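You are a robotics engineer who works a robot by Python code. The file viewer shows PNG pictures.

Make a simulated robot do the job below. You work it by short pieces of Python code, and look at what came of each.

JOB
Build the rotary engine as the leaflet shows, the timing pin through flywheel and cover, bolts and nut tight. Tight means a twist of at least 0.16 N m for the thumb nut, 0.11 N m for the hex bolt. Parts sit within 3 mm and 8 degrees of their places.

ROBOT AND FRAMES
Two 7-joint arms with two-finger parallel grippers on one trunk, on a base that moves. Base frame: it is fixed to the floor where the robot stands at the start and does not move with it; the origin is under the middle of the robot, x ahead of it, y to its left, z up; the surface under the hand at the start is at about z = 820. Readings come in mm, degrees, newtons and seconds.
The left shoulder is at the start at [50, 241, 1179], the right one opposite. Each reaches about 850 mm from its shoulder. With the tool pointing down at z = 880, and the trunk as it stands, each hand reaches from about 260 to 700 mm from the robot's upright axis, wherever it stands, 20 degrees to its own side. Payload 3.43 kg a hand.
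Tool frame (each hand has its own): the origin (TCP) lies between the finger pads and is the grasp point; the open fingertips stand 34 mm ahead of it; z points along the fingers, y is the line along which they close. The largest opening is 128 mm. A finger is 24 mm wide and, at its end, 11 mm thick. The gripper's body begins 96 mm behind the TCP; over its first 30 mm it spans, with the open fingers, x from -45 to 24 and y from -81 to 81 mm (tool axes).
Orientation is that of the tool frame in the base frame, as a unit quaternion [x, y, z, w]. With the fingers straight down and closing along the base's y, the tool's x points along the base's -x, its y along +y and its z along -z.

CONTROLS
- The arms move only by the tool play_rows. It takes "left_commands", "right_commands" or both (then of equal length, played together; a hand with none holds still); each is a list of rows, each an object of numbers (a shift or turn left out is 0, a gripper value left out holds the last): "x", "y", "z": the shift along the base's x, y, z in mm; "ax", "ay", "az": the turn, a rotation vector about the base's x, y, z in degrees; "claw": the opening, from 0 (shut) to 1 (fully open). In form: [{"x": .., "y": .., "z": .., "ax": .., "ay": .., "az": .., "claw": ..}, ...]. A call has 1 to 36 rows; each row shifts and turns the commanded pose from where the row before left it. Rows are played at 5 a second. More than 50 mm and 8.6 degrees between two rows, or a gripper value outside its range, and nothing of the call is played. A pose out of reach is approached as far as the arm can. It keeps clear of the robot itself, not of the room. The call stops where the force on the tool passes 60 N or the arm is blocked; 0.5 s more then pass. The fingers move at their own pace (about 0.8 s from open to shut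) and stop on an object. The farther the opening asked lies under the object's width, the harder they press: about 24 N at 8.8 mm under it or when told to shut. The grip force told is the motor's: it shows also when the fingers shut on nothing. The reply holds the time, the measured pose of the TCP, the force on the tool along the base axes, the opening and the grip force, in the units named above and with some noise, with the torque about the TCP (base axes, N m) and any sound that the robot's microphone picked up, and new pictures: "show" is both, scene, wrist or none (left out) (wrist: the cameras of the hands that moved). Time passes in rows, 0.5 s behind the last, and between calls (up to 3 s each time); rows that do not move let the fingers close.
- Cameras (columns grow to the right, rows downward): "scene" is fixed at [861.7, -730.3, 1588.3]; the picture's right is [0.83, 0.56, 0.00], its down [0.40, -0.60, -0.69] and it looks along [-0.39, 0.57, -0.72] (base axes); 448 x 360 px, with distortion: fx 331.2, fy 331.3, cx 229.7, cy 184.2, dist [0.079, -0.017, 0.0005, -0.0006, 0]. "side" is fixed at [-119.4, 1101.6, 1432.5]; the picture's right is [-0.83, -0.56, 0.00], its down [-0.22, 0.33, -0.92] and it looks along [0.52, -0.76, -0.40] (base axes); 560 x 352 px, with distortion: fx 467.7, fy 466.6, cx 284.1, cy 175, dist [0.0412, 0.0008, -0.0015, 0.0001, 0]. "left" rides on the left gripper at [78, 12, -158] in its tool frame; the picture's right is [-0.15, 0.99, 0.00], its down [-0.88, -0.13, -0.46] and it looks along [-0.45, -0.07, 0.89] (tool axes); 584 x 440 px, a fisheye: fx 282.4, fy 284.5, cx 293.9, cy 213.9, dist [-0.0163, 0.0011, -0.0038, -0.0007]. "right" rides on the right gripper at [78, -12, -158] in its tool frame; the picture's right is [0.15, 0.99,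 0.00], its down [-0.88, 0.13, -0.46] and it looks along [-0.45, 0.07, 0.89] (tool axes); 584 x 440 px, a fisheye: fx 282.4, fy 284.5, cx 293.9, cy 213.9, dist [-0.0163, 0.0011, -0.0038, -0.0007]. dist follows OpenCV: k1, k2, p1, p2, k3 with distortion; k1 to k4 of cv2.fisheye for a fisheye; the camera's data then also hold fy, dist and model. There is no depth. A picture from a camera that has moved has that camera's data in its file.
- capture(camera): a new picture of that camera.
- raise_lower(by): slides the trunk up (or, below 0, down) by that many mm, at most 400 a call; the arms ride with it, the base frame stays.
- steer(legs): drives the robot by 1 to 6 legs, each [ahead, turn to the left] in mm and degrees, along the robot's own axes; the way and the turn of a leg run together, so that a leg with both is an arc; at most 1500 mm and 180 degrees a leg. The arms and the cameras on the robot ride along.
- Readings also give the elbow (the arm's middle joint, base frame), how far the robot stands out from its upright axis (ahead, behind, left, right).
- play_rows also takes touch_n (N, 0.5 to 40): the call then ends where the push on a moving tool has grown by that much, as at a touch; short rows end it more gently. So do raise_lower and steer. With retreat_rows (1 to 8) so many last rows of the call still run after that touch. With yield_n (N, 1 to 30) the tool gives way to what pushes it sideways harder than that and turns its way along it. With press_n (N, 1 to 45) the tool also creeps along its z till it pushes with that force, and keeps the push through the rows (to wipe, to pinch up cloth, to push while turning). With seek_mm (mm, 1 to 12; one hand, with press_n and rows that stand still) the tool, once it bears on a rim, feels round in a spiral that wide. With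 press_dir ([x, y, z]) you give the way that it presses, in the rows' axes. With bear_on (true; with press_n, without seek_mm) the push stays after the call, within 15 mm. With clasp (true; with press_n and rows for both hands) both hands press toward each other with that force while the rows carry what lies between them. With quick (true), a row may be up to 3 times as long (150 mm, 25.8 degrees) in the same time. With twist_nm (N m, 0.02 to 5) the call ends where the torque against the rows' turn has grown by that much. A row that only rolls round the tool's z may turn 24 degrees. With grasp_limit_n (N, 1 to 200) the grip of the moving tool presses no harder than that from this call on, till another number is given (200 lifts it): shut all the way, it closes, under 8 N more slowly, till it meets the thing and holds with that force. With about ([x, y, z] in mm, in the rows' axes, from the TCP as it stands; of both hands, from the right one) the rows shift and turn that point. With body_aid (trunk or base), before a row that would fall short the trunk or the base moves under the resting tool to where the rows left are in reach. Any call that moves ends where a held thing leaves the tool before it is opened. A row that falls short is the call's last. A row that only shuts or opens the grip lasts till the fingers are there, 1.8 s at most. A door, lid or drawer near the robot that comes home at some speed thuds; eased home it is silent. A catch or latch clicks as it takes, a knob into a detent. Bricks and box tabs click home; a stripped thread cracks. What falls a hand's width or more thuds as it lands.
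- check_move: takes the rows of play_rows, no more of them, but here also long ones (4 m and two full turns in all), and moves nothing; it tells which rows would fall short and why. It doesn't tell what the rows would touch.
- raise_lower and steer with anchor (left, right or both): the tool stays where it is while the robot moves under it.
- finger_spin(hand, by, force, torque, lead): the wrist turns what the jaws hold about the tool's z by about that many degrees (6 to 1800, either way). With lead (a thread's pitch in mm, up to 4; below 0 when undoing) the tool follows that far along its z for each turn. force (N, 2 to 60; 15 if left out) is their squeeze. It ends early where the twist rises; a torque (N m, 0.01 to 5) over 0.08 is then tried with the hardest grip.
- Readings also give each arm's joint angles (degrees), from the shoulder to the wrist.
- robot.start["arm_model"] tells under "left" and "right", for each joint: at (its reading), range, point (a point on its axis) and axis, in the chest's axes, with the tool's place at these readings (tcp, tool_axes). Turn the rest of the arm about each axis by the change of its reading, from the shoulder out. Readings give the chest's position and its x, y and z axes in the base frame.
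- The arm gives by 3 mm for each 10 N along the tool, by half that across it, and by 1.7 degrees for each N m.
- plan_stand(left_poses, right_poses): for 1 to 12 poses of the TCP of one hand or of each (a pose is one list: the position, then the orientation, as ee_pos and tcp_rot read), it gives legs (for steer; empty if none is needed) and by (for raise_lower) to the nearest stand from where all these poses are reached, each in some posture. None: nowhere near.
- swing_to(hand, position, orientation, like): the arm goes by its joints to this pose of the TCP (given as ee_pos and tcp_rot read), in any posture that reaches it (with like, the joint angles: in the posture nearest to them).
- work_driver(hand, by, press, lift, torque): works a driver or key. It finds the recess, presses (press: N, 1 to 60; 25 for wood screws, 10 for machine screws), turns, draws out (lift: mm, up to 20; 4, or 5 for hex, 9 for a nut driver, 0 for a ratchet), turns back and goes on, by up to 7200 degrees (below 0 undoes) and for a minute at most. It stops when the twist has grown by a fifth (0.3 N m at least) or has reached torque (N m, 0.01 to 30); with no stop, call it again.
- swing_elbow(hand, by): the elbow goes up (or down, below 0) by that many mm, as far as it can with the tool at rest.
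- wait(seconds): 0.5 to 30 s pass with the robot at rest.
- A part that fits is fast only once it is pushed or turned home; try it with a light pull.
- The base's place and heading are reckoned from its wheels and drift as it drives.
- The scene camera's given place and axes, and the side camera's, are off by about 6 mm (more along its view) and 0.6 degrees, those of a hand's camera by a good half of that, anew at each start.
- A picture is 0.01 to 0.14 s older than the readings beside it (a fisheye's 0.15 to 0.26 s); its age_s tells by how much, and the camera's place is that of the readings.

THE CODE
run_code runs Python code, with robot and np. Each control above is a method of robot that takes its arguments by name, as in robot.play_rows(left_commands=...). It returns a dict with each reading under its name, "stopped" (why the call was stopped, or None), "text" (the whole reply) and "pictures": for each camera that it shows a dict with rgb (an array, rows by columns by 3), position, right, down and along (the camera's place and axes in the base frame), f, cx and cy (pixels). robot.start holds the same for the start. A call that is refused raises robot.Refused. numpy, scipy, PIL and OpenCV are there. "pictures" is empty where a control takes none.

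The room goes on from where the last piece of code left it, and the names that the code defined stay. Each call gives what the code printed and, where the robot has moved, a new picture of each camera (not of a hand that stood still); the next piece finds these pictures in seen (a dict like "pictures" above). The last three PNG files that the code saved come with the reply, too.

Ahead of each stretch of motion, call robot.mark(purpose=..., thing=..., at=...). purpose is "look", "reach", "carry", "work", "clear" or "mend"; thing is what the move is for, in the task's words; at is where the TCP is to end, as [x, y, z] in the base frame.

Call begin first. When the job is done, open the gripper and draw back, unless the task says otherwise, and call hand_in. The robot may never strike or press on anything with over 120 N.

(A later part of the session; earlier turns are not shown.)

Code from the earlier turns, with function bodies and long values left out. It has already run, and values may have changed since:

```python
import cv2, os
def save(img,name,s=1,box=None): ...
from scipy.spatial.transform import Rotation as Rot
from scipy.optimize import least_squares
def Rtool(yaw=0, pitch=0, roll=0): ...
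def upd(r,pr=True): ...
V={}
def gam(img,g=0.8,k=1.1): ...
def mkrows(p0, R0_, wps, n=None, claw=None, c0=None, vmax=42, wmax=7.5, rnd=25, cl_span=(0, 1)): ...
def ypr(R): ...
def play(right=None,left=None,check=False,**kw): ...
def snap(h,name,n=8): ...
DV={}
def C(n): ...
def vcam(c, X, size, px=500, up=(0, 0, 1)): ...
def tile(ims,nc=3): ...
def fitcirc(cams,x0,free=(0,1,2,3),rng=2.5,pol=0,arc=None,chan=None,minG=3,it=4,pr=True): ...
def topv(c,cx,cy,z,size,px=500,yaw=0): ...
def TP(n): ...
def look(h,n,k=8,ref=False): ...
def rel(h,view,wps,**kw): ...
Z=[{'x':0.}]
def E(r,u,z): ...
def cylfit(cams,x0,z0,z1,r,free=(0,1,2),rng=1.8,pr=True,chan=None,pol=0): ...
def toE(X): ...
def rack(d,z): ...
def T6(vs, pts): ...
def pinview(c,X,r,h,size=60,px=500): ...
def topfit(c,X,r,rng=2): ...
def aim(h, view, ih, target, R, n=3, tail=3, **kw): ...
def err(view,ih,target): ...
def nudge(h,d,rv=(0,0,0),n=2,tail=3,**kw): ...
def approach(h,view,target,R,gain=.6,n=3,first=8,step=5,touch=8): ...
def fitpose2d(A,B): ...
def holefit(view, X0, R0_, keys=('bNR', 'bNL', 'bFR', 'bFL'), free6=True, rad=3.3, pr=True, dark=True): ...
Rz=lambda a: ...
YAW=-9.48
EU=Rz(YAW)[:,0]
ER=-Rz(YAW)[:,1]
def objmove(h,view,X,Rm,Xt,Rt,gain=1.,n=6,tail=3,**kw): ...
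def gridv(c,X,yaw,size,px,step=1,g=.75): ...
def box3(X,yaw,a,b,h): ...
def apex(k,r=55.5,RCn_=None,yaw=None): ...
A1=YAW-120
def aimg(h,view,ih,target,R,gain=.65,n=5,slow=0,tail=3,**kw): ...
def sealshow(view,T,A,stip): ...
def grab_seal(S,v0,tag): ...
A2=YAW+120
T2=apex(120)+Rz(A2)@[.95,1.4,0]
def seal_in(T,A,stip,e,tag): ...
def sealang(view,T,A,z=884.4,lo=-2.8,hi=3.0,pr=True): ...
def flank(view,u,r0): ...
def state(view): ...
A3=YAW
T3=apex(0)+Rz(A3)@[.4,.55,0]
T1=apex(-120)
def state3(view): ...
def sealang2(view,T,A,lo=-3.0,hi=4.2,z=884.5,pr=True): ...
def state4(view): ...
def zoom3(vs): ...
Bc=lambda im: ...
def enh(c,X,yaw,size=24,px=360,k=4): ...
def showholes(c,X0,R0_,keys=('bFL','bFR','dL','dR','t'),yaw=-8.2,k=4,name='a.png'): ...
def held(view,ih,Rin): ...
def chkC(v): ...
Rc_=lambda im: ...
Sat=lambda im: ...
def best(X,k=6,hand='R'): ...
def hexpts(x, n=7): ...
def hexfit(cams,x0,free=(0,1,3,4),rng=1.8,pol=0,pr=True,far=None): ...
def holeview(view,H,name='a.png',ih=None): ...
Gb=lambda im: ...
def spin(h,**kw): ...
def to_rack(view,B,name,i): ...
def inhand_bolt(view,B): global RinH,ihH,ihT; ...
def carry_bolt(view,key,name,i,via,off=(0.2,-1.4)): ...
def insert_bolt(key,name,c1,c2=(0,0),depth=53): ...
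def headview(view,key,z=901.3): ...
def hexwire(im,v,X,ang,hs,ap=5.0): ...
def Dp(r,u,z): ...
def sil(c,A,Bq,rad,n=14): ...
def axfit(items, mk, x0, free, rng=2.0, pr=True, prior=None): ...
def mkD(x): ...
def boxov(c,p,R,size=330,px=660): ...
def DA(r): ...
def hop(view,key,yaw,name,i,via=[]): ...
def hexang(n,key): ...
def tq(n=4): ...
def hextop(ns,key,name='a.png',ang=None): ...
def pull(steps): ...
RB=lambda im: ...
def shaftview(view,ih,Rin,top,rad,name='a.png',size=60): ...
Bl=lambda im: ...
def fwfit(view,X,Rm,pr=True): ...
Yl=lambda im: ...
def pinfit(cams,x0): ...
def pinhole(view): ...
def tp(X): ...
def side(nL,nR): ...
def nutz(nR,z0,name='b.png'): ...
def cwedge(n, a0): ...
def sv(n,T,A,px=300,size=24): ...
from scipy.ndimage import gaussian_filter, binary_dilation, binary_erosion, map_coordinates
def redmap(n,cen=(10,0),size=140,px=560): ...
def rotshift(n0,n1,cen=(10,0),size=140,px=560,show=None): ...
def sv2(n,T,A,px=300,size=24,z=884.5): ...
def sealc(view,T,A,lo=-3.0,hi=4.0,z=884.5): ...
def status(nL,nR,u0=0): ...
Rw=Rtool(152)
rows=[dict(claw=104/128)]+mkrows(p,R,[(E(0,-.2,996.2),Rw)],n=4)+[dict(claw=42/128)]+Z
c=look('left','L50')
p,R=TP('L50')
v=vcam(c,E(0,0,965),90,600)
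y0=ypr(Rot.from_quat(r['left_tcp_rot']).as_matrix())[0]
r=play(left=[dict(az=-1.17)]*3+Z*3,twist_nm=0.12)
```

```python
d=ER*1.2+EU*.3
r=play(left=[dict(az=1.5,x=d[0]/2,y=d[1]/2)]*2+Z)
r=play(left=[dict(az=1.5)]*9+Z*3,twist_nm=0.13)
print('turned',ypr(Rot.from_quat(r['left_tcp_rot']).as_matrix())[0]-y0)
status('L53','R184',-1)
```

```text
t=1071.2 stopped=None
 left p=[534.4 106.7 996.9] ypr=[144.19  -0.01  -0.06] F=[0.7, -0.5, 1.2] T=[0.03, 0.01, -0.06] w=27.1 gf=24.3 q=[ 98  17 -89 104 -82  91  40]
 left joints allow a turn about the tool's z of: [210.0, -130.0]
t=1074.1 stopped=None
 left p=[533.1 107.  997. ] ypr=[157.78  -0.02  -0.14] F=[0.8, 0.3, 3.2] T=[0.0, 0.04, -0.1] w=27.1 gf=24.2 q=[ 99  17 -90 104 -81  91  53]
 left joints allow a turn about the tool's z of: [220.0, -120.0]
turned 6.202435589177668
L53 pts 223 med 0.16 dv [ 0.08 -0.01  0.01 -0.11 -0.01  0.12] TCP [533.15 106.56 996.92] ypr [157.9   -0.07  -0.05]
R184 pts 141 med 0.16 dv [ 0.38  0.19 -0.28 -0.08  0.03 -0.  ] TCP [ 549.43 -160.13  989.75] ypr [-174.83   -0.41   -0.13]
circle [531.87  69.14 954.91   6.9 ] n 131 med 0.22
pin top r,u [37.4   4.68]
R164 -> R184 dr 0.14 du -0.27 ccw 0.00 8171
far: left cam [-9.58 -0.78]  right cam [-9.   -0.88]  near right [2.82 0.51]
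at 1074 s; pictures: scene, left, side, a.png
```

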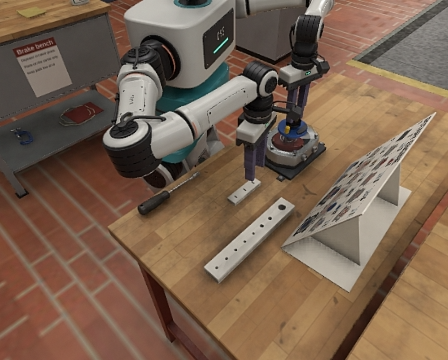

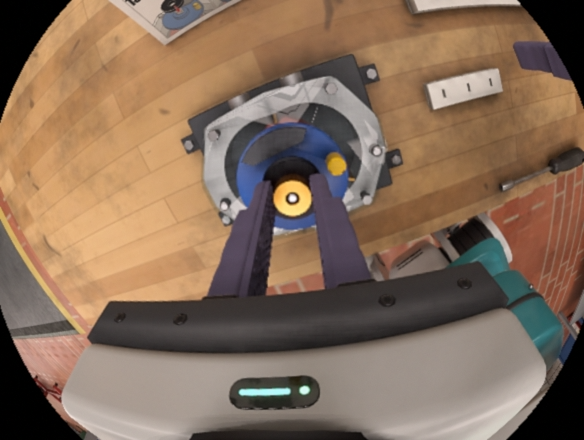

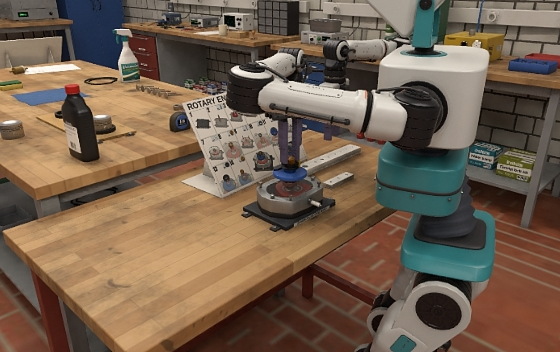

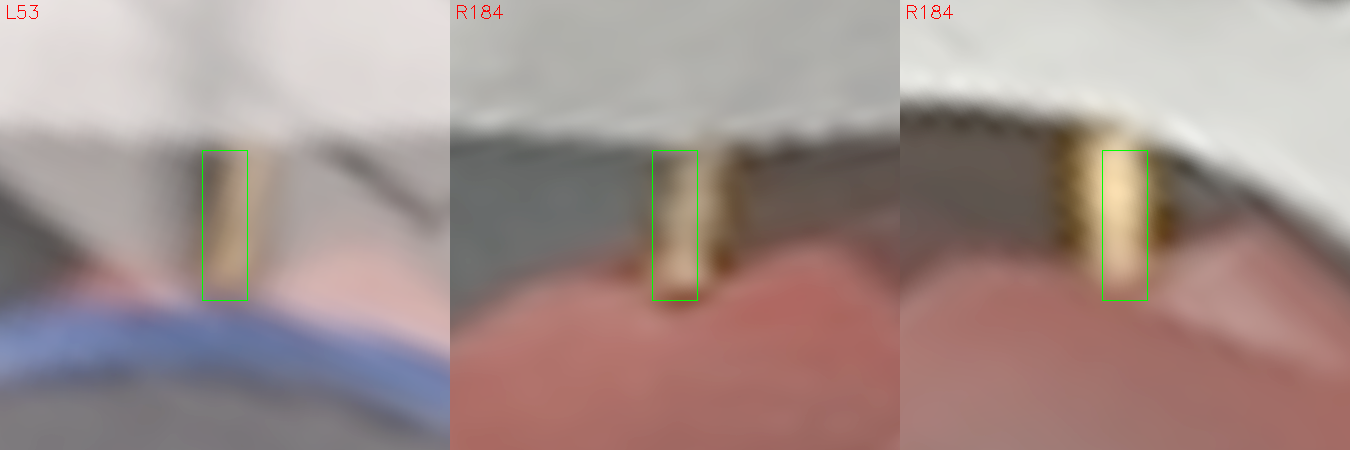

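```python
r=play(left=[dict(az=1.0,z=.15)]*5+Z*3,twist_nm=0.1)
print('turned',ypr(Rot.from_quat(r['left_tcp_rot']).as_matrix())[0]-y0)
status('L54','R185',6)
```

```text
t=1077.0 stopped=None
 left p=[532.1 106.2 997.6] ypr=[162.67   0.13  -0.23] F=[1.3, 2.0, 1.2] T=[0.05, 0.01, -0.2] w=27.1 gf=23.9 q=[ 99  17 -90 104 -81  91  58]
 left joints allow a turn about the tool's z of: [230.0, -160.0]
turned 11.215373864635012
L54 pts 210 med 0.14 dv [ 0.25 -0.03 -0.45 -0.01 -0.1   0.09] TCP [532.57 105.98 997.04] ypr [162.75   0.03  -0.24]
R185 pts 143 med 0.16 dv [ 0.41  0.21 -0.14 -0.08  0.04 -0.  ] TCP [ 549.69 -159.93  989.82] ypr [-174.83   -0.38   -0.12]
circle [532.08  68.24 954.6    6.9 ] n 133 med 0.21
pin top r,u [38.26  5.04]
R164 -> R185 dr 0.76 du -0.30 ccw -0.00 8021
far: left cam [-6.53 -1.17]  right cam [-5.82 -1.19]  near right [-0.99  1.44]
at 1077 s; pictures: scene, left, side, a.png
```

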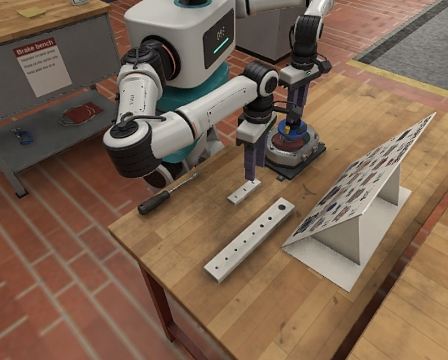

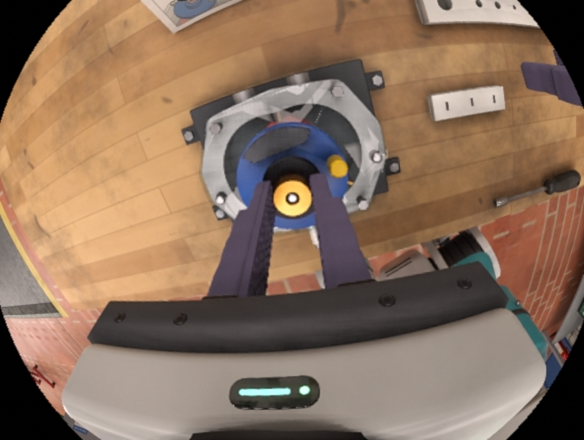

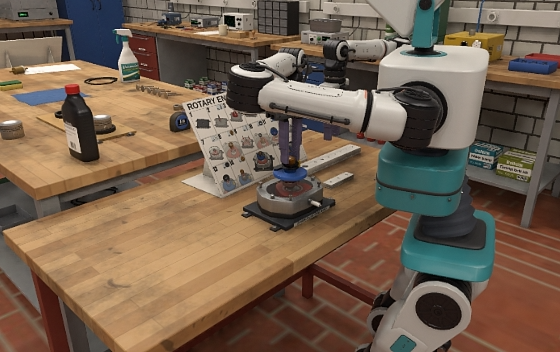

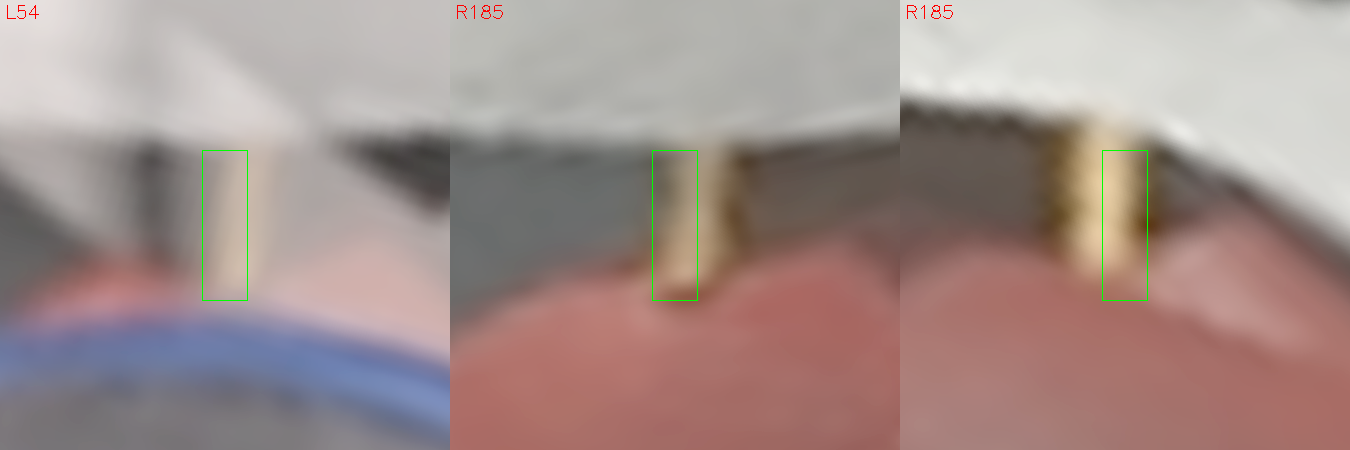

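```python
Tz=[]
for i in range(4):
    r=robot.wait(seconds=.5); upd(r,False); Tz.append(r['left_wrist_torque'][2])
print(Tz,np.mean(Tz),ypr(Rot.from_quat(r['left_tcp_rot']).as_matrix()))
for n in ('L49','L50','L51'):
    x=fitcirc([C(n)],[*E(37,-7,955.2),6.9],free=(0,1),chan=Yl,rng=4,pr=False); print(n,toE(x).round(2))
r=play(left=[dict(az=-1.5),dict(claw=44/128)]+Z)
status('L55','R186',5)
```

```text
[-0.13, -0.16, -0.15, -0.12] -0.14 [162.865   0.147  -0.21 ]
L49 [36.35 -7.94]
L50 [38.51 -5.7 ]
L51 [37.89 -7.25]
t=1079.9 stopped=None
 left p=[531.5 104.4 997.7] ypr=[161.56   0.37   0.11] F=[0.3, 0.4, 0.5] T=[-0.05, 0.0, -0.01] w=44.1 gf=0.1 q=[ 99  17 -90 104 -81  91  57]
 left joints allow a turn about the tool's z of: [230.0, -160.0]
L55 pts 202 med 0.13 dv [-0.2   0.76 -0.51 -0.01 -0.1   0.05] TCP [531.49 105.11 997.05] ypr [161.62   0.28   0.09]
R186 pts 137 med 0.16 dv [ 0.25 -0.04 -0.15 -0.06  0.03 -0.01] TCP [ 549.47 -160.28  989.88] ypr [-174.84   -0.4    -0.15]
circle [531.83  68.51 954.47   6.9 ] n 124 med 0.22
pin top r,u [38.03  4.75]
R164 -> R186 dr 0.81 du -0.09 ccw 0.05 8063
far: left cam [-10.64  -1.06]  right cam [-10.34  -1.08]  near right [2.8  1.79]
at 1080 s; pictures: scene, left, side, a.png
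```

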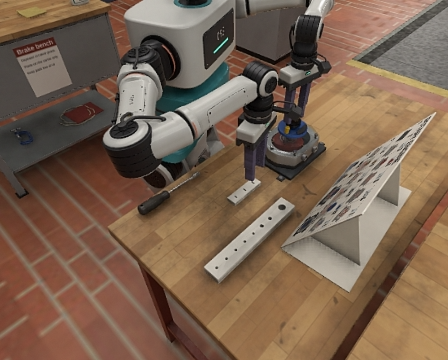

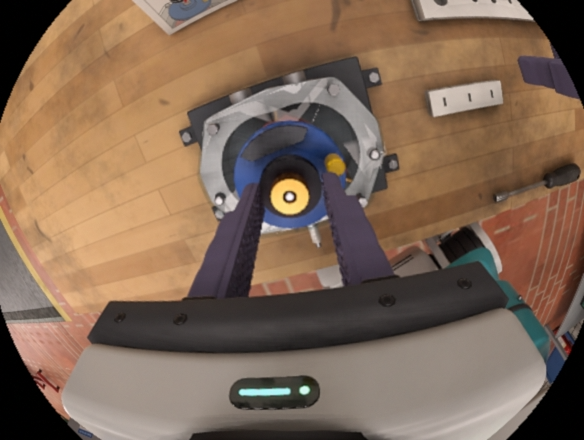

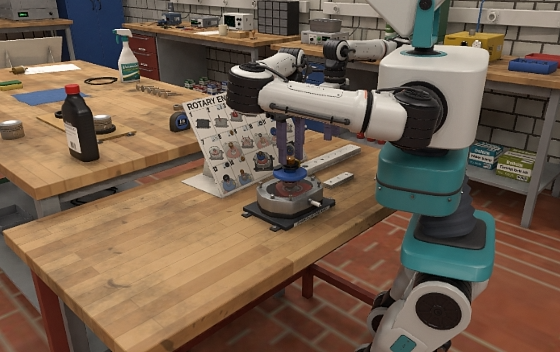

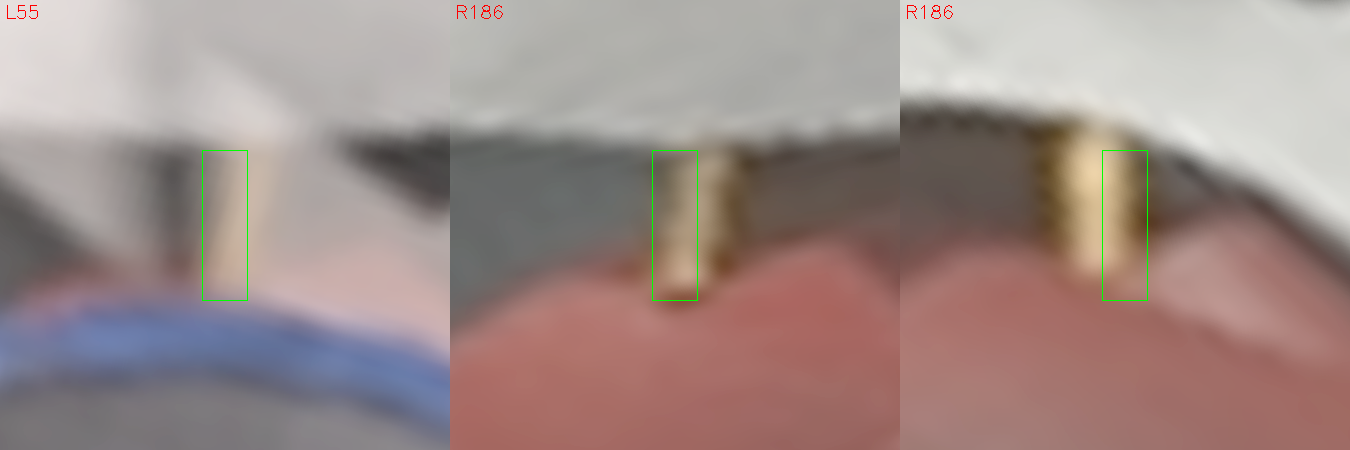

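```python
def patch(n,T,A,size=44,px=352):
    c=C(n); d=dict(c); d['rgb']=c['f32']; return topv(d,T[0],T[1],884.8,size,px,A).astype(np.float32)
def apex(n,T,A,ref='R165'):
    s=8.; a=patch(ref,T,A); b=patch(n,T,A); px=352
    X,Y=np.meshgrid(-(np.arange(px)-175.5)/s,(175.5-np.arange(px))/s)
    f_=lambda im:(im[...,0]-im[...,1])/(im.sum(-1)+1)
    fa,fb=gaussian_filter(f_(a),3),gaussian_filter(f_(b),3)
    bl=binary_dilation(((a[...,2]-a[...,0])>8)&(a[...,2]>1.25*a[...,0])|((b[...,2]>1.25*b[...,0])),iterations=14)
    wall=binary_dilation((a.min(-1)>np.percentile(a.min(-1),97)*.72)&(fa<.03),iterations=14)
    m=(np.abs(X)>4.5)&(np.abs(X)<19)&(Y<3)&(Y>-15)&~bl&~wall
    jj,ii=np.nonzero(m)
    def f(q): return map_coordinates(fb,[jj-q[1]*s,ii-q[0]*s],order=1)*q[2]+q[3]-fa[jj,ii]
    q=least_squares(f,[.01,.01,1,0],loss='soft_l1',f_scale=.01,diff_step=None,jac='3-point').x
    return q[:2]
def wallshift(n,T,A,ref='R165'):
    return 0
for n in ['R164','R165','R166','R167','R168','R169','R170','R171','R172','R173','R174','R175','R176','R177','R178','R179','R180x','R181','R182','R183','R184','R185','R186']:
    a3=apex(n,T3,A3); a1=apex(n,T1,A1); s3=sealang2(n,T3,A3,pr=False); s1=sealang2(n,T1,A1,pr=False); t=np.tan(np.radians(s3[0]))
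    print('%-6s T3 apex ccw %5.2f out %5.2f | seal ang %5.1f mid %5.2f in %5.2f out %5.2f || T1 apex ccw %5.2f out %5.2f | ang %5.1f mid %5.2f'%(n,*a3,s3[0],s3[1],s3[1]-4.5*t,s3[1]+5*t,*a1,s1[0],s1[1]))
```

```text
R164   T3 apex ccw -0.32 out  0.05 | seal ang  -2.6 mid  0.26 in  0.46 out  0.04 || T1 apex ccw  0.08 out  0.20 | ang   0.4 mid  0.70
R165   T3 apex ccw -0.00 out -0.00 | seal ang  -0.8 mid  0.24 in  0.30 out  0.17 || T1 apex ccw -0.00 out -0.00 | ang   1.2 mid  0.63
R166   T3 apex ccw -0.39 out  0.11 | seal ang  -1.7 mid  0.32 in  0.45 out  0.17 || T1 apex ccw  0.16 out  0.15 | ang   1.4 mid  0.70
R167   T3 apex ccw -0.09 out  0.09 | seal ang  -0.5 mid  0.27 in  0.31 out  0.23 || T1 apex ccw -0.05 out  0.12 | ang   2.2 mid  0.65
R168   T3 apex ccw -0.18 out -0.02 | seal ang  -0.8 mid  0.24 in  0.31 out  0.17 || T1 apex ccw  0.01 out  0.21 | ang   1.2 mid  0.66
R169   T3 apex ccw -0.19 out  0.13 | seal ang  -1.3 mid  0.36 in  0.46 out  0.24 || T1 apex ccw  0.30 out  0.20 | ang   0.4 mid  0.72
R170   T3 apex ccw -0.03 out -0.05 | seal ang  -0.9 mid  0.30 in  0.38 out  0.22 || T1 apex ccw  0.03 out  0.18 | ang   1.5 mid  0.66
R171   T3 apex ccw  0.92 out  0.47 | seal ang -12.4 mid  0.56 in  1.55 out -0.53 || T1 apex ccw -0.22 out -1.24 | ang   0.3 mid  0.36
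R172   T3 apex ccw  1.05 out  0.81 | seal ang -14.2 mid  0.38 in  1.52 out -0.89 || T1 apex ccw -0.12 out -1.64 | ang  -0.4 mid  0.39
R173   T3 apex ccw  1.35 out  0.67 | seal ang -12.0 mid  0.33 in  1.29 out -0.73 || T1 apex ccw -0.09 out -1.65 | ang   0.4 mid  0.41
R174   T3 apex ccw  0.70 out  0.39 | seal ang -12.0 mid -0.12 in  0.83 out -1.18 || T1 apex ccw -0.12 out -0.69 | ang   2.2 mid  0.32
R175   T3 apex ccw  0.34 out  0.56 | seal ang  -9.1 mid -0.22 in  0.50 out -1.02 || T1 apex ccw -0.17 out -0.50 | ang  -0.5 mid  0.35
R176   T3 apex ccw  0.34 out  0.58 | seal ang  -9.1 mid -0.21 in  0.51 out -1.02 || T1 apex ccw -0.25 out -0.53 | ang  -0.5 mid  0.33
R177   T3 apex ccw -0.16 out  0.49 | seal ang  -7.4 mid -0.55 in  0.04 out -1.19 || T1 apex ccw  0.02 out -0.10 | ang  -0.0 mid  0.39
R178   T3 apex ccw -0.10 out  0.54 | seal ang  -9.6 mid -0.67 in  0.09 out -1.51 || T1 apex ccw  0.15 out  0.21 | ang   2.3 mid  0.40
R179   T3 apex ccw -0.21 out  0.18 | seal ang -10.5 mid -0.78 in  0.06 out -1.70 || T1 apex ccw  0.70 out  0.79 | ang   2.1 mid  0.43
R180x  T3 apex ccw -0.26 out  0.02 | seal ang  -8.4 mid -0.76 in -0.10 out -1.50 || T1 apex ccw -0.04 out  0.28 | ang   1.9 mid  0.50
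R181   T3 apex ccw -0.42 out -0.10 | seal ang  -9.8 mid -0.69 in  0.08 out -1.55 || T1 apex ccw -0.12 out  0.30 | ang   0.5 mid  0.32
R182   T3 apex ccw -0.08 out -0.07 | seal ang  -7.2 mid -0.77 in -0.20 out -1.40 || T1 apex ccw -0.66 out  0.11 | ang   1.5 mid  0.00
R183   T3 apex ccw  0.36 out -0.12 | seal ang  -9.1 mid -0.52 in  0.20 out -1.32 || T1 apex ccw -0.87 out -0.64 | ang   0.6 mid -0.12
R184   T3 apex ccw -0.82 out -0.14 | seal ang  -9.0 mid -0.88 in -0.16 out -1.67 || T1 apex ccw  0.30 out  0.66 | ang   2.8 mid  0.51
R185   T3 apex ccw -1.14 out -0.27 | seal ang  -5.8 mid -1.19 in -0.73 out -1.70 || T1 apex ccw  0.86 out  1.40 | ang  -1.0 mid  1.44
R186   T3 apex ccw -1.15 out  0.01 | seal ang -10.3 mid -1.08 in -0.26 out -1.99 || T1 apex ccw  1.24 out  1.32 | ang   2.8 mid  1.79
at 1080 s; pictures: none, as the robot has not moved
```

```python
def yv(n,T,A,px=320,size=20):
    c=C(n); d=dict(c); d['rgb']=c['f32']; im=topv(d,T[0],T[1],884.5,size,px,A).astype(np.float32)
    y=im[...,1]-im[...,2]; r_=im[...,0]-im[...,1]; g=im.mean(-1)
    nz=lambda a:np.clip((a-np.percentile(a,3))/(np.percentile(a,99.5)-np.percentile(a,3)),0,1)*255
    o=np.stack([nz(r_),nz(y),nz(g)*.6],-1).astype(np.uint8).copy(); s=px/size
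    cv2.rectangle(o,(int(px/2-1.5*s),int(px/2-5*s)),(int(px/2+1.5*s),int(px/2+5*s)),(255,255,255),1); cv2.putText(o,n+' %.1f'%sealc(n,T,A)[0],(5,18),0,.6,(255,255,255),1); return o
look('left','L56',k=16)
ns=['L32','L47','L48','L49','L50','L51','L52','L53','L54','L55','L56','R79']
save(tile([yv(n,T3,A3) for n in ns],6),'a.png')
save(tile([sv(n,T3,A3,320,20) for n in ns],6),'b.png')
```

```text
L56 pts 205 med 0.14 dv [-0.2   0.78 -0.52 -0.02 -0.1   0.05] TCP [531.49 105.12 997.04] ypr [161.62   0.28   0.09]
at 1080 s; pictures: a.png, b.png
```

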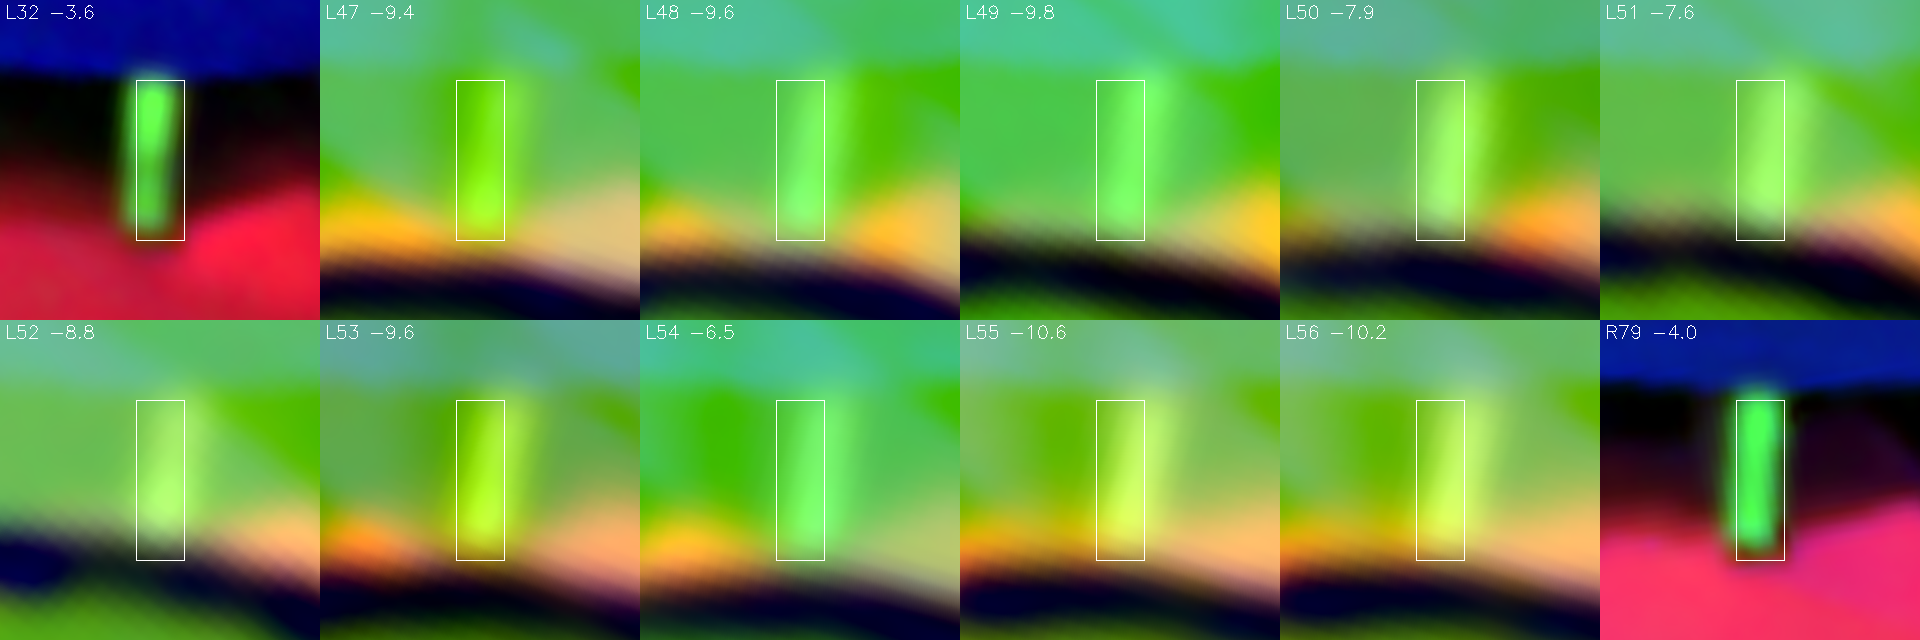

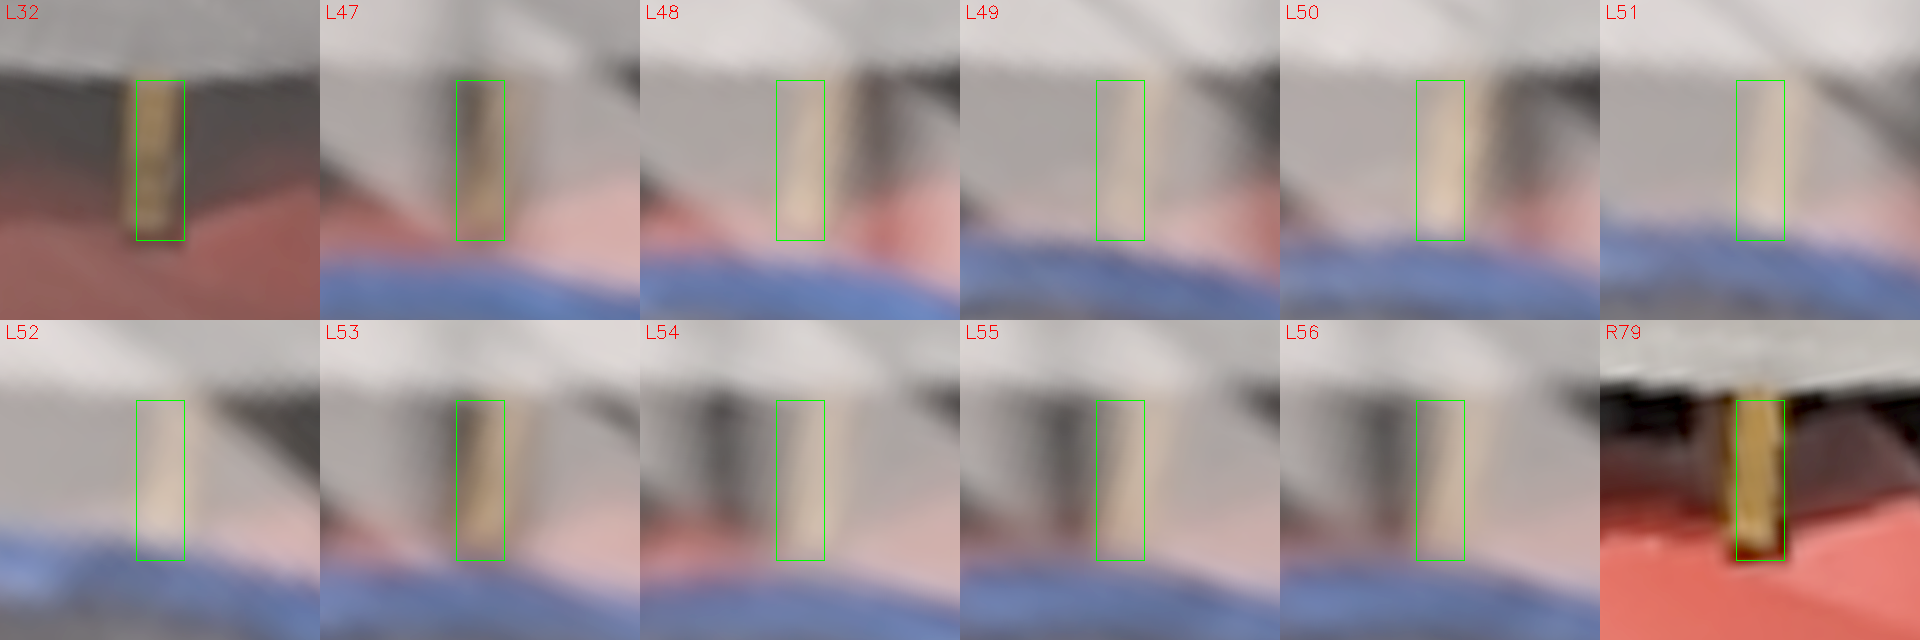

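```python
for i in range(6):
    r=robot.wait(seconds=1.0); upd(r,False)
    snap('left','Lw',8); V['Lw']['loc']=V['L56']['loc']; snap('right','Rw',8); V['Rw']['loc']=V['R186']['loc']
    try: print(sealc('Lw',T3,A3),np.round(sealang2('Rw',T3,A3,pr=False)[:2],2),np.round(sealang2('Rw',T1,A1,pr=False)[:2],2))
    except Exception as ex: print(ex)
```

```text
[-9.03 -1.94] [-9.19 -0.56] [0.23 1.29]
[-9.25 -1.89] [-8.64 -0.57] [0.32 1.28]
[-8.35 -1.95] [-9.27 -0.55] [0.35 1.29]
[-8.61 -1.93] [-8.85 -0.54] [0.45 1.28]
[-8.93 -1.92] [-8.76 -0.56] [0.13 1.28]
[-8.14 -1.91] [-8.08 -0.6 ] [0.41 1.28]
at 1086 s; pictures: scene, side
```

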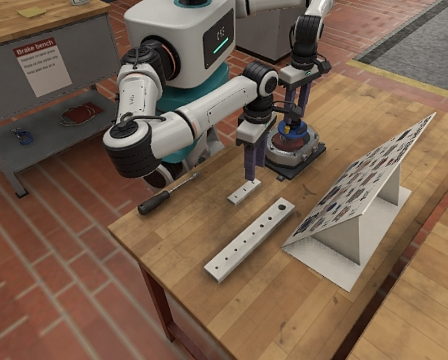

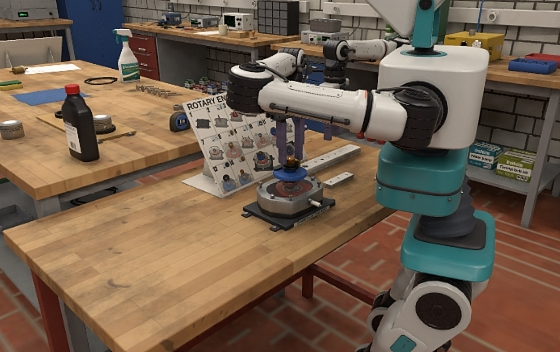

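```python
DV['Lw']=DV['L56']; DV['Rw']=DV['R186']
for i in range(6):
    r=robot.wait(seconds=3.0); upd(r,False)
    snap('left','Lw',10); snap('right','Rw',10)
    print(sealc('Lw',T3,A3),np.round(sealang2('Rw',T3,A3,pr=False)[:2],2),np.round(sealang2('Rw',T1,A1,pr=False)[:2],2),apex('Rw',T3,A3).round(2),apex('Rw',T1,A1).round(2))
save(tile([sv('Lw',T3,A3,450,30),sv('Rw',T3,A3,450,30),sv('Rw',T1,A1,450,30)],3),'a.png')
```

```text
[-8.05 -1.28] [-9.38 -1.12] [0.06 1.82] [-1.17 -0.19] [1.13 1.43]
[-8.51 -1.2 ] [-7.84 -1.22] [0.84 1.82] [-1.03 -0.27] [1.09 1.57]
[-8.51 -1.26] [-8.07 -1.18] [0.33 1.84] [-1.18 -0.19] [1.16 1.43]
[-8.35 -1.24] [-7.45 -1.21] [0.36 1.81] [-1.02 -0.3 ] [1.09 1.55]
[-8.55 -1.27] [-9.25 -1.16] [0.65 1.82] [-1.11 -0.2 ] [1.08 1.56]
[-7.29 -1.29] [-9.25 -1.11] [0.22 1.84] [-1.11 -0.19] [1.1  1.44]
at 1104 s; pictures: scene, side, a.png
```

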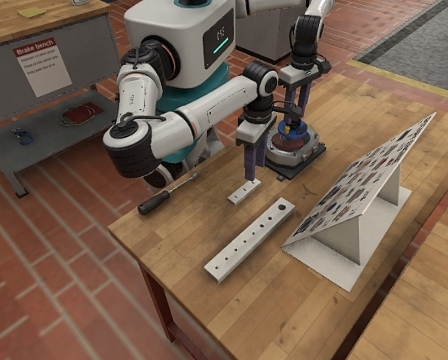

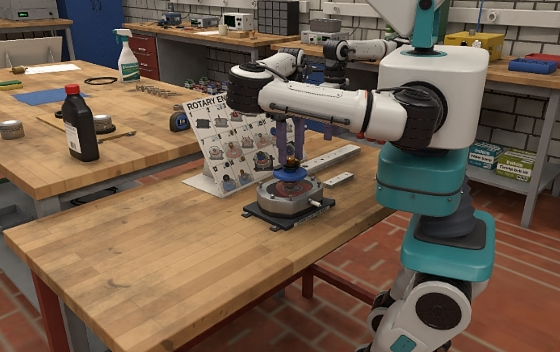

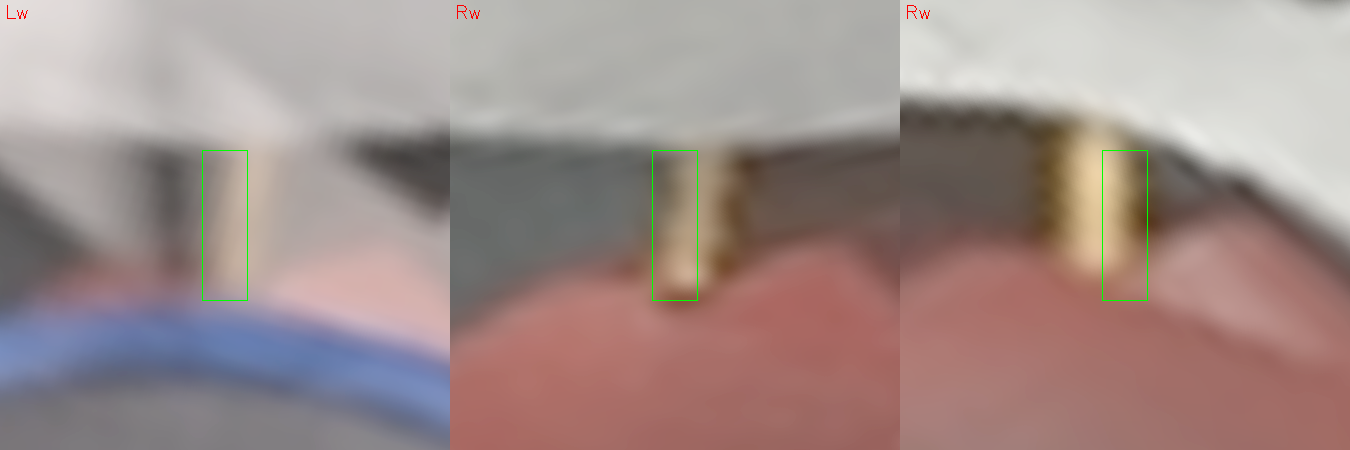

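```python
p,R=TP('L56'); Rk2=Rtool(258)
tg=E(42,1.0,996)
robot.mark(purpose='mend',thing='timing pin',at=[float(v) for v in E(42,1,975)])
rows=rel('left','L56',[(p+[0,0,22],Rtool(172)),(E(42,1,1019),Rtool(245)),(tg,Rk2)],rnd=6,wmax=8,claw=36,cl_span=(.3,.7))
cum=np.cumsum([[q['x'],q['y'],q['z']] for q in rows],0)+p; print(cum.round(0))
r=play(left=rows+Z*3,check=True)
if r:
    c=look('left','L57',k=12); p,R=TP('L57'); print(toE(p),p[2])
    print('T2',sealang2('L57',T2,A2),sealc('L57',T2,A2))
    save(tile([sv('L57',T2,A2,600,30),gam(topv(c,*E(25,0,0)[:2],954.6,100,600,yaw=YAW),.7)],2),'a.png')
```

```text
[[ 531.  105. 1001.]
 [ 531.  105. 1013.]
 [ 531.  103. 1019.]
 [ 531.   99. 1019.]
 [ 530.   94. 1019.]
 [ 530.   90. 1019.]
 [ 530.   86. 1019.]
 [ 529.   82. 1019.]
 [ 529.   78. 1019.]
 [ 528.   74. 1019.]
 [ 528.   70. 1019.]
 [ 528.   66. 1019.]
 [ 527.   65. 1009.]
 [ 527.   65.  999.]
 [ 527.   65.  996.]]
t=1107.6 stopped=None
 left p=[529.2  65.8 995.6] ypr=[-102.35   -0.46   -0.12] F=[0.0, -0.3, 0.3] T=[-0.02, 0.0, 0.02] w=36.3 gf=0.1 q=[106  10 -96 100 -75  84 155]
 left joints allow a turn about the tool's z of: [330.0, -50.0]
L57 pts 155 med 0.18 dv [ 0.56  0.63 -0.77 -0.05  0.03 -0.01] TCP [529.63  66.28 994.91] ypr [-102.36   -0.41   -0.14]
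[40.593  2.949] 994.9102305906363
L57 ang -7.9 off 0.12 rms 0.05
T2 [np.float64(-7.920987012622658), np.float64(0.12457087360032064), np.float64(0.04572276414358553)] [-6.93  0.01]
at 1108 s; pictures: scene, left, side, a.png
```

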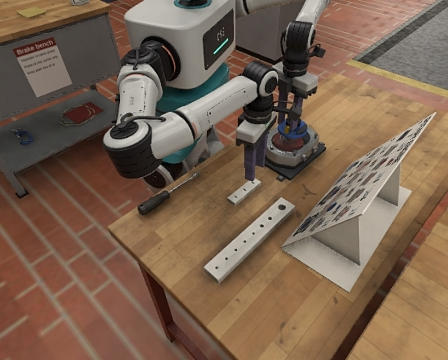

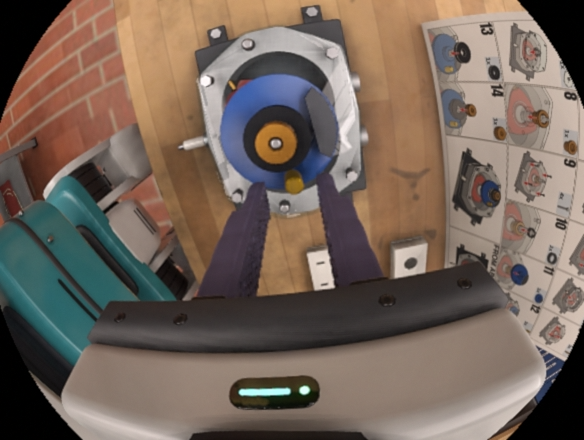

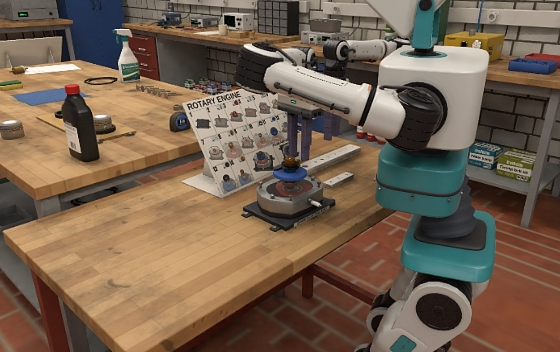

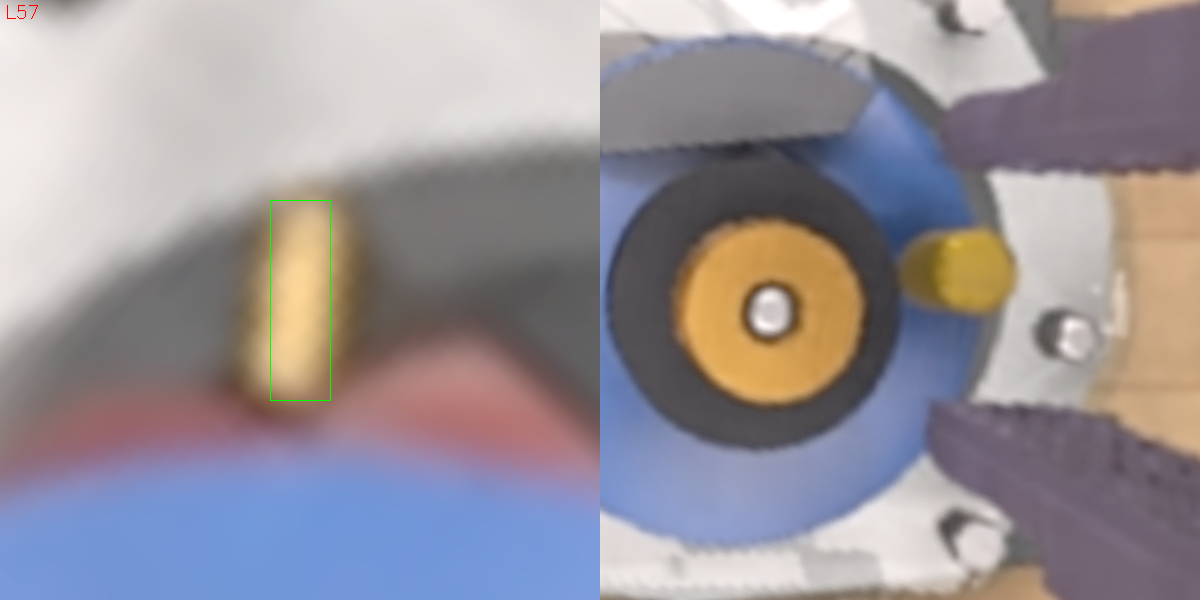

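```python
r=approach('left','L57',E(42,1.2,975.5),Rk2,gain=.6,first=8,step=4,touch=8)
c=look('left','L58'); p,R=TP('L58'); print(toE(p),p[2])
if not r['stopped'] and toE(p)[0]>38.5:
    r=play(left=[dict(claw=22/128),dict(claw=0.)]+Z*2)
    c=look('left','L59',k=12); p,R=TP('L59'); print(toE(p),p[2])
    c2=look('right','R187',k=12)
    x=fitcirc([c,c2],[*E(38,1,954.6),6.9],free=(0,1,2),chan=Yl,rng=3); print(toE(x))
    save(tile([gam(vcam(c,E(30,0,945),90,600)['rgb'],.7),gam(vcam(c2,E(20,0,925),150,600)['rgb'],.7)],2),'a.png')
```

```text
t=1109.4 stopped=None
 left p=[527.9  65.1 975.1] ypr=[-101.91   -0.09    0.29] F=[0.0, -0.7, 0.3] T=[0.03, -0.02, -0.02] w=36.3 gf=0.1 q=[104  10 -98 101 -78  82 157]
 left joints allow a turn about the tool's z of: [330.0, -50.0]
L58 pts 131 med 0.19 dv [ 0.33  0.15  1.05 -0.01  0.08 -0.02] TCP [528.01  65.24 976.22] ypr [-101.93   -0.06    0.22]
[41.877  1.519] 976.2231777371311
t=1111.0 stopped=None
 left p=[528.3  65.1 975.8] ypr=[-101.94   -0.03    0.07] F=[-1.1, 0.8, 0.7] T=[0.01, 0.08, 0.0] w=12.6 gf=24.0 q=[104  10 -98 101 -77  82 157]
 left joints allow a turn about the tool's z of: [330.0, -50.0]
L59 pts 138 med 0.18 dv [-0.21  0.05  0.51  0.01  0.04 -0.  ] TCP [527.94  65.17 976.37] ypr [-101.94   -0.03    0.03]
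[41.959  1.461] 976.3713270642402
R187 pts 141 med 0.15 dv [ 0.43  0.16 -0.16 -0.08  0.04 -0.01] TCP [ 549.55 -160.14  989.88] ypr [-174.83   -0.4    -0.13]
circle [529.09  69.81 953.34   6.9 ] n 56 med 0.45
[37.2    1.832]
at 1111 s; pictures: scene, left, side, a.png
```

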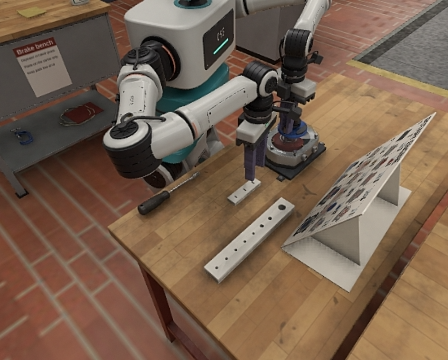

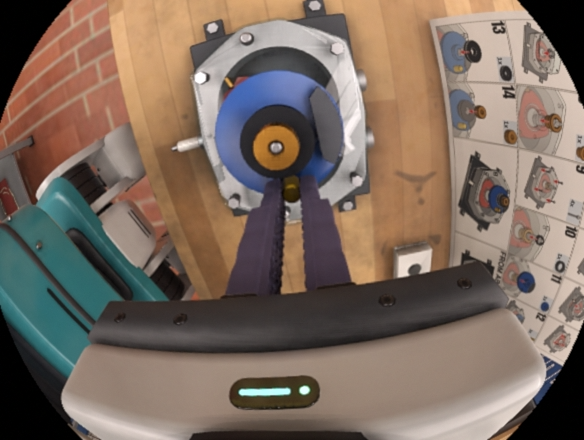

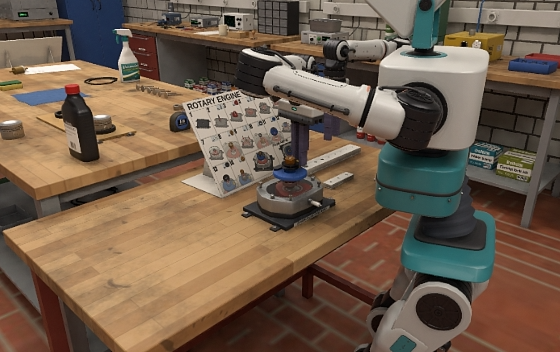

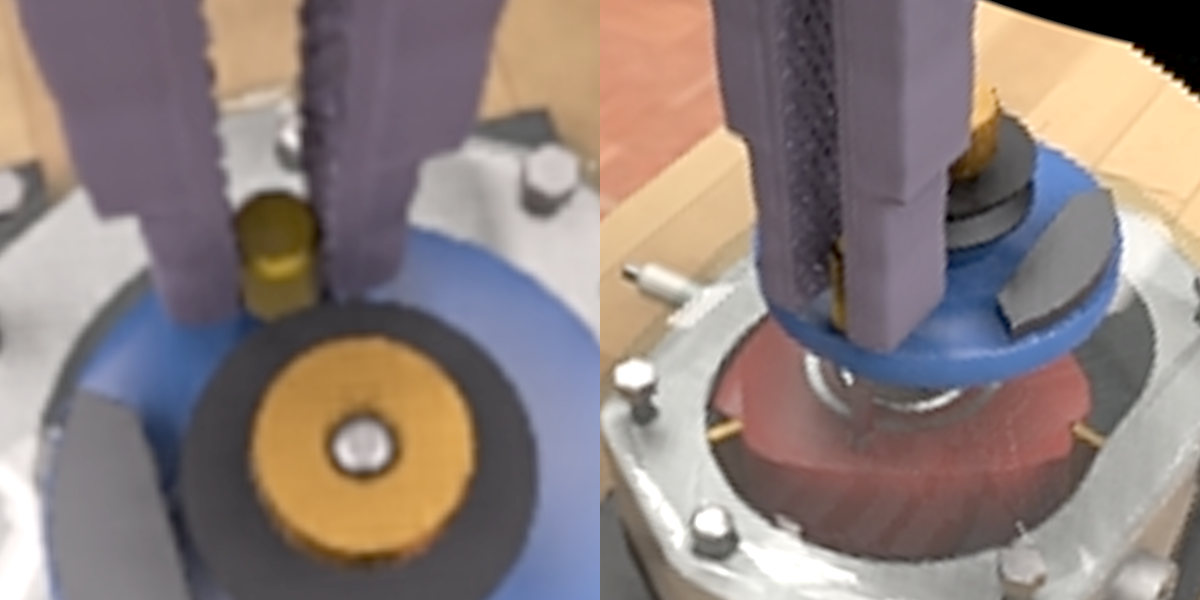

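```python
PINOFF=np.array([41.96-38.0,0.0])
def pinang(n):
    q=toE(TP(n)[0])-PINOFF; return np.degrees(np.arctan2(q[1],q[0])),np.hypot(*q)
def crank(n,a1,touch=9,step=3.0):
    a0,rad=pinang(n); k=max(2,int(np.ceil(abs(a1-a0)/step))); A=np.radians(np.linspace(a0,a1,k+1))
    P=np.array([38*np.cos(a)*ER+38*np.sin(a)*EU for a in A]); D=np.diff(P,axis=0)
    r=play(left=[dict(x=d[0],y=d[1]) for d in D]+Z*3,touch_n=touch)
    F=np.array(r['left_wrist_force']); print('F r,u',np.round([F@ER,F@EU],1)); return r
cnt=[60,188]
def st3():
    nL,nR='L%d'%cnt[0],'R%d'%cnt[1]; cnt[0]+=1; cnt[1]+=1
    look('left',nL,k=12); look('right',nR,k=12)
    print(nL,nR,'pin angle, radius',np.round(pinang(nL),2),'z',TP(nL)[0][2].round(1))
    a3=apex(nR,T3,A3)+[.15,0]; a1=apex(nR,T1,A1)-[.05,.15]
    du=a3[1]; dr=(a1[1]+.5*du)/.866; print('apex T3',a3.round(2),'T1',a1.round(2),'-> dr %.2f du %.2f phi %.2f / %.2f'%(dr,du,a3[0]+dr,a1[0]-.5*dr-.866*du))
    for nm,n,T,A in (('T3',nR,T3,A3),('T1',nR,T1,A1),('T2',nL,T2,A2)):
        s=sealang2(n,T,A,pr=False); print(nm,'ang %.1f mid %.2f'%tuple(s[:2]),' chroma',sealc(n,T,A))
    save(tile([sv(nR,T3,A3,450,30),sv(nR,T1,A1,450,30),sv(nL,T2,A2,450,30)],3),'a.png'); return nL
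robot.mark(purpose='mend',thing='seals',at=[float(v) for v in E(40.5,-10.5,994.4)])
r=play(left=[dict(z=6.)]*3+Z,touch_n=8)
if not r['stopped']:
    r=crank('L59',-16)
nL=st3()
```

```text
t=1112.2 stopped=None
 left p=[527.6  64.1 995.6] ypr=[-101.86   -0.03    0.3 ] F=[0.5, -0.9, -0.9] T=[0.01, -0.05, -0.01] w=12.5 gf=24.2 q=[106  10 -96 101 -76  84 156]
 left joints allow a turn about the tool's z of: [330.0, -50.0]
t=1114.3 stopped=None
 left p=[517.5  67.9 995.6] ypr=[-101.96    0.25    0.67] F=[2.9, -1.9, 0.5] T=[-0.15, -0.13, 0.03] w=12.5 gf=23.3 q=[106  11 -96 104 -76  83 158]
 left joints allow a turn about the tool's z of: [330.0, -60.0]
F r,u [1.4 3.2]
L60 pts 156 med 0.19 dv [ 0.18  0.07 -0.64  0.    0.01 -0.03] TCP [517.63  68.   994.98] ypr [-101.98    0.25    0.66]
R188 pts 142 med 0.18 dv [ 0.33  0.21 -0.23 -0.08  0.02  0.  ] TCP [ 549.74 -160.35  989.62] ypr [-174.83   -0.39   -0.15]
L60 R188 pin angle, radius [-13.96  38.03] z 995.0
apex T3 [-0.34  0.01] T1 [0.41 0.37] -> dr 0.43 du 0.01 phi 0.10 / 0.18
T3 ang -7.6 mid -0.82  chroma [-8.75 -1.14]
T1 ang 2.9 mid 1.11  chroma [6.64 1.16]
T2 ang -7.0 mid -0.10  chroma [-7.31 -0.19]
at 1114 s; pictures: scene, left, side, a.png
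```

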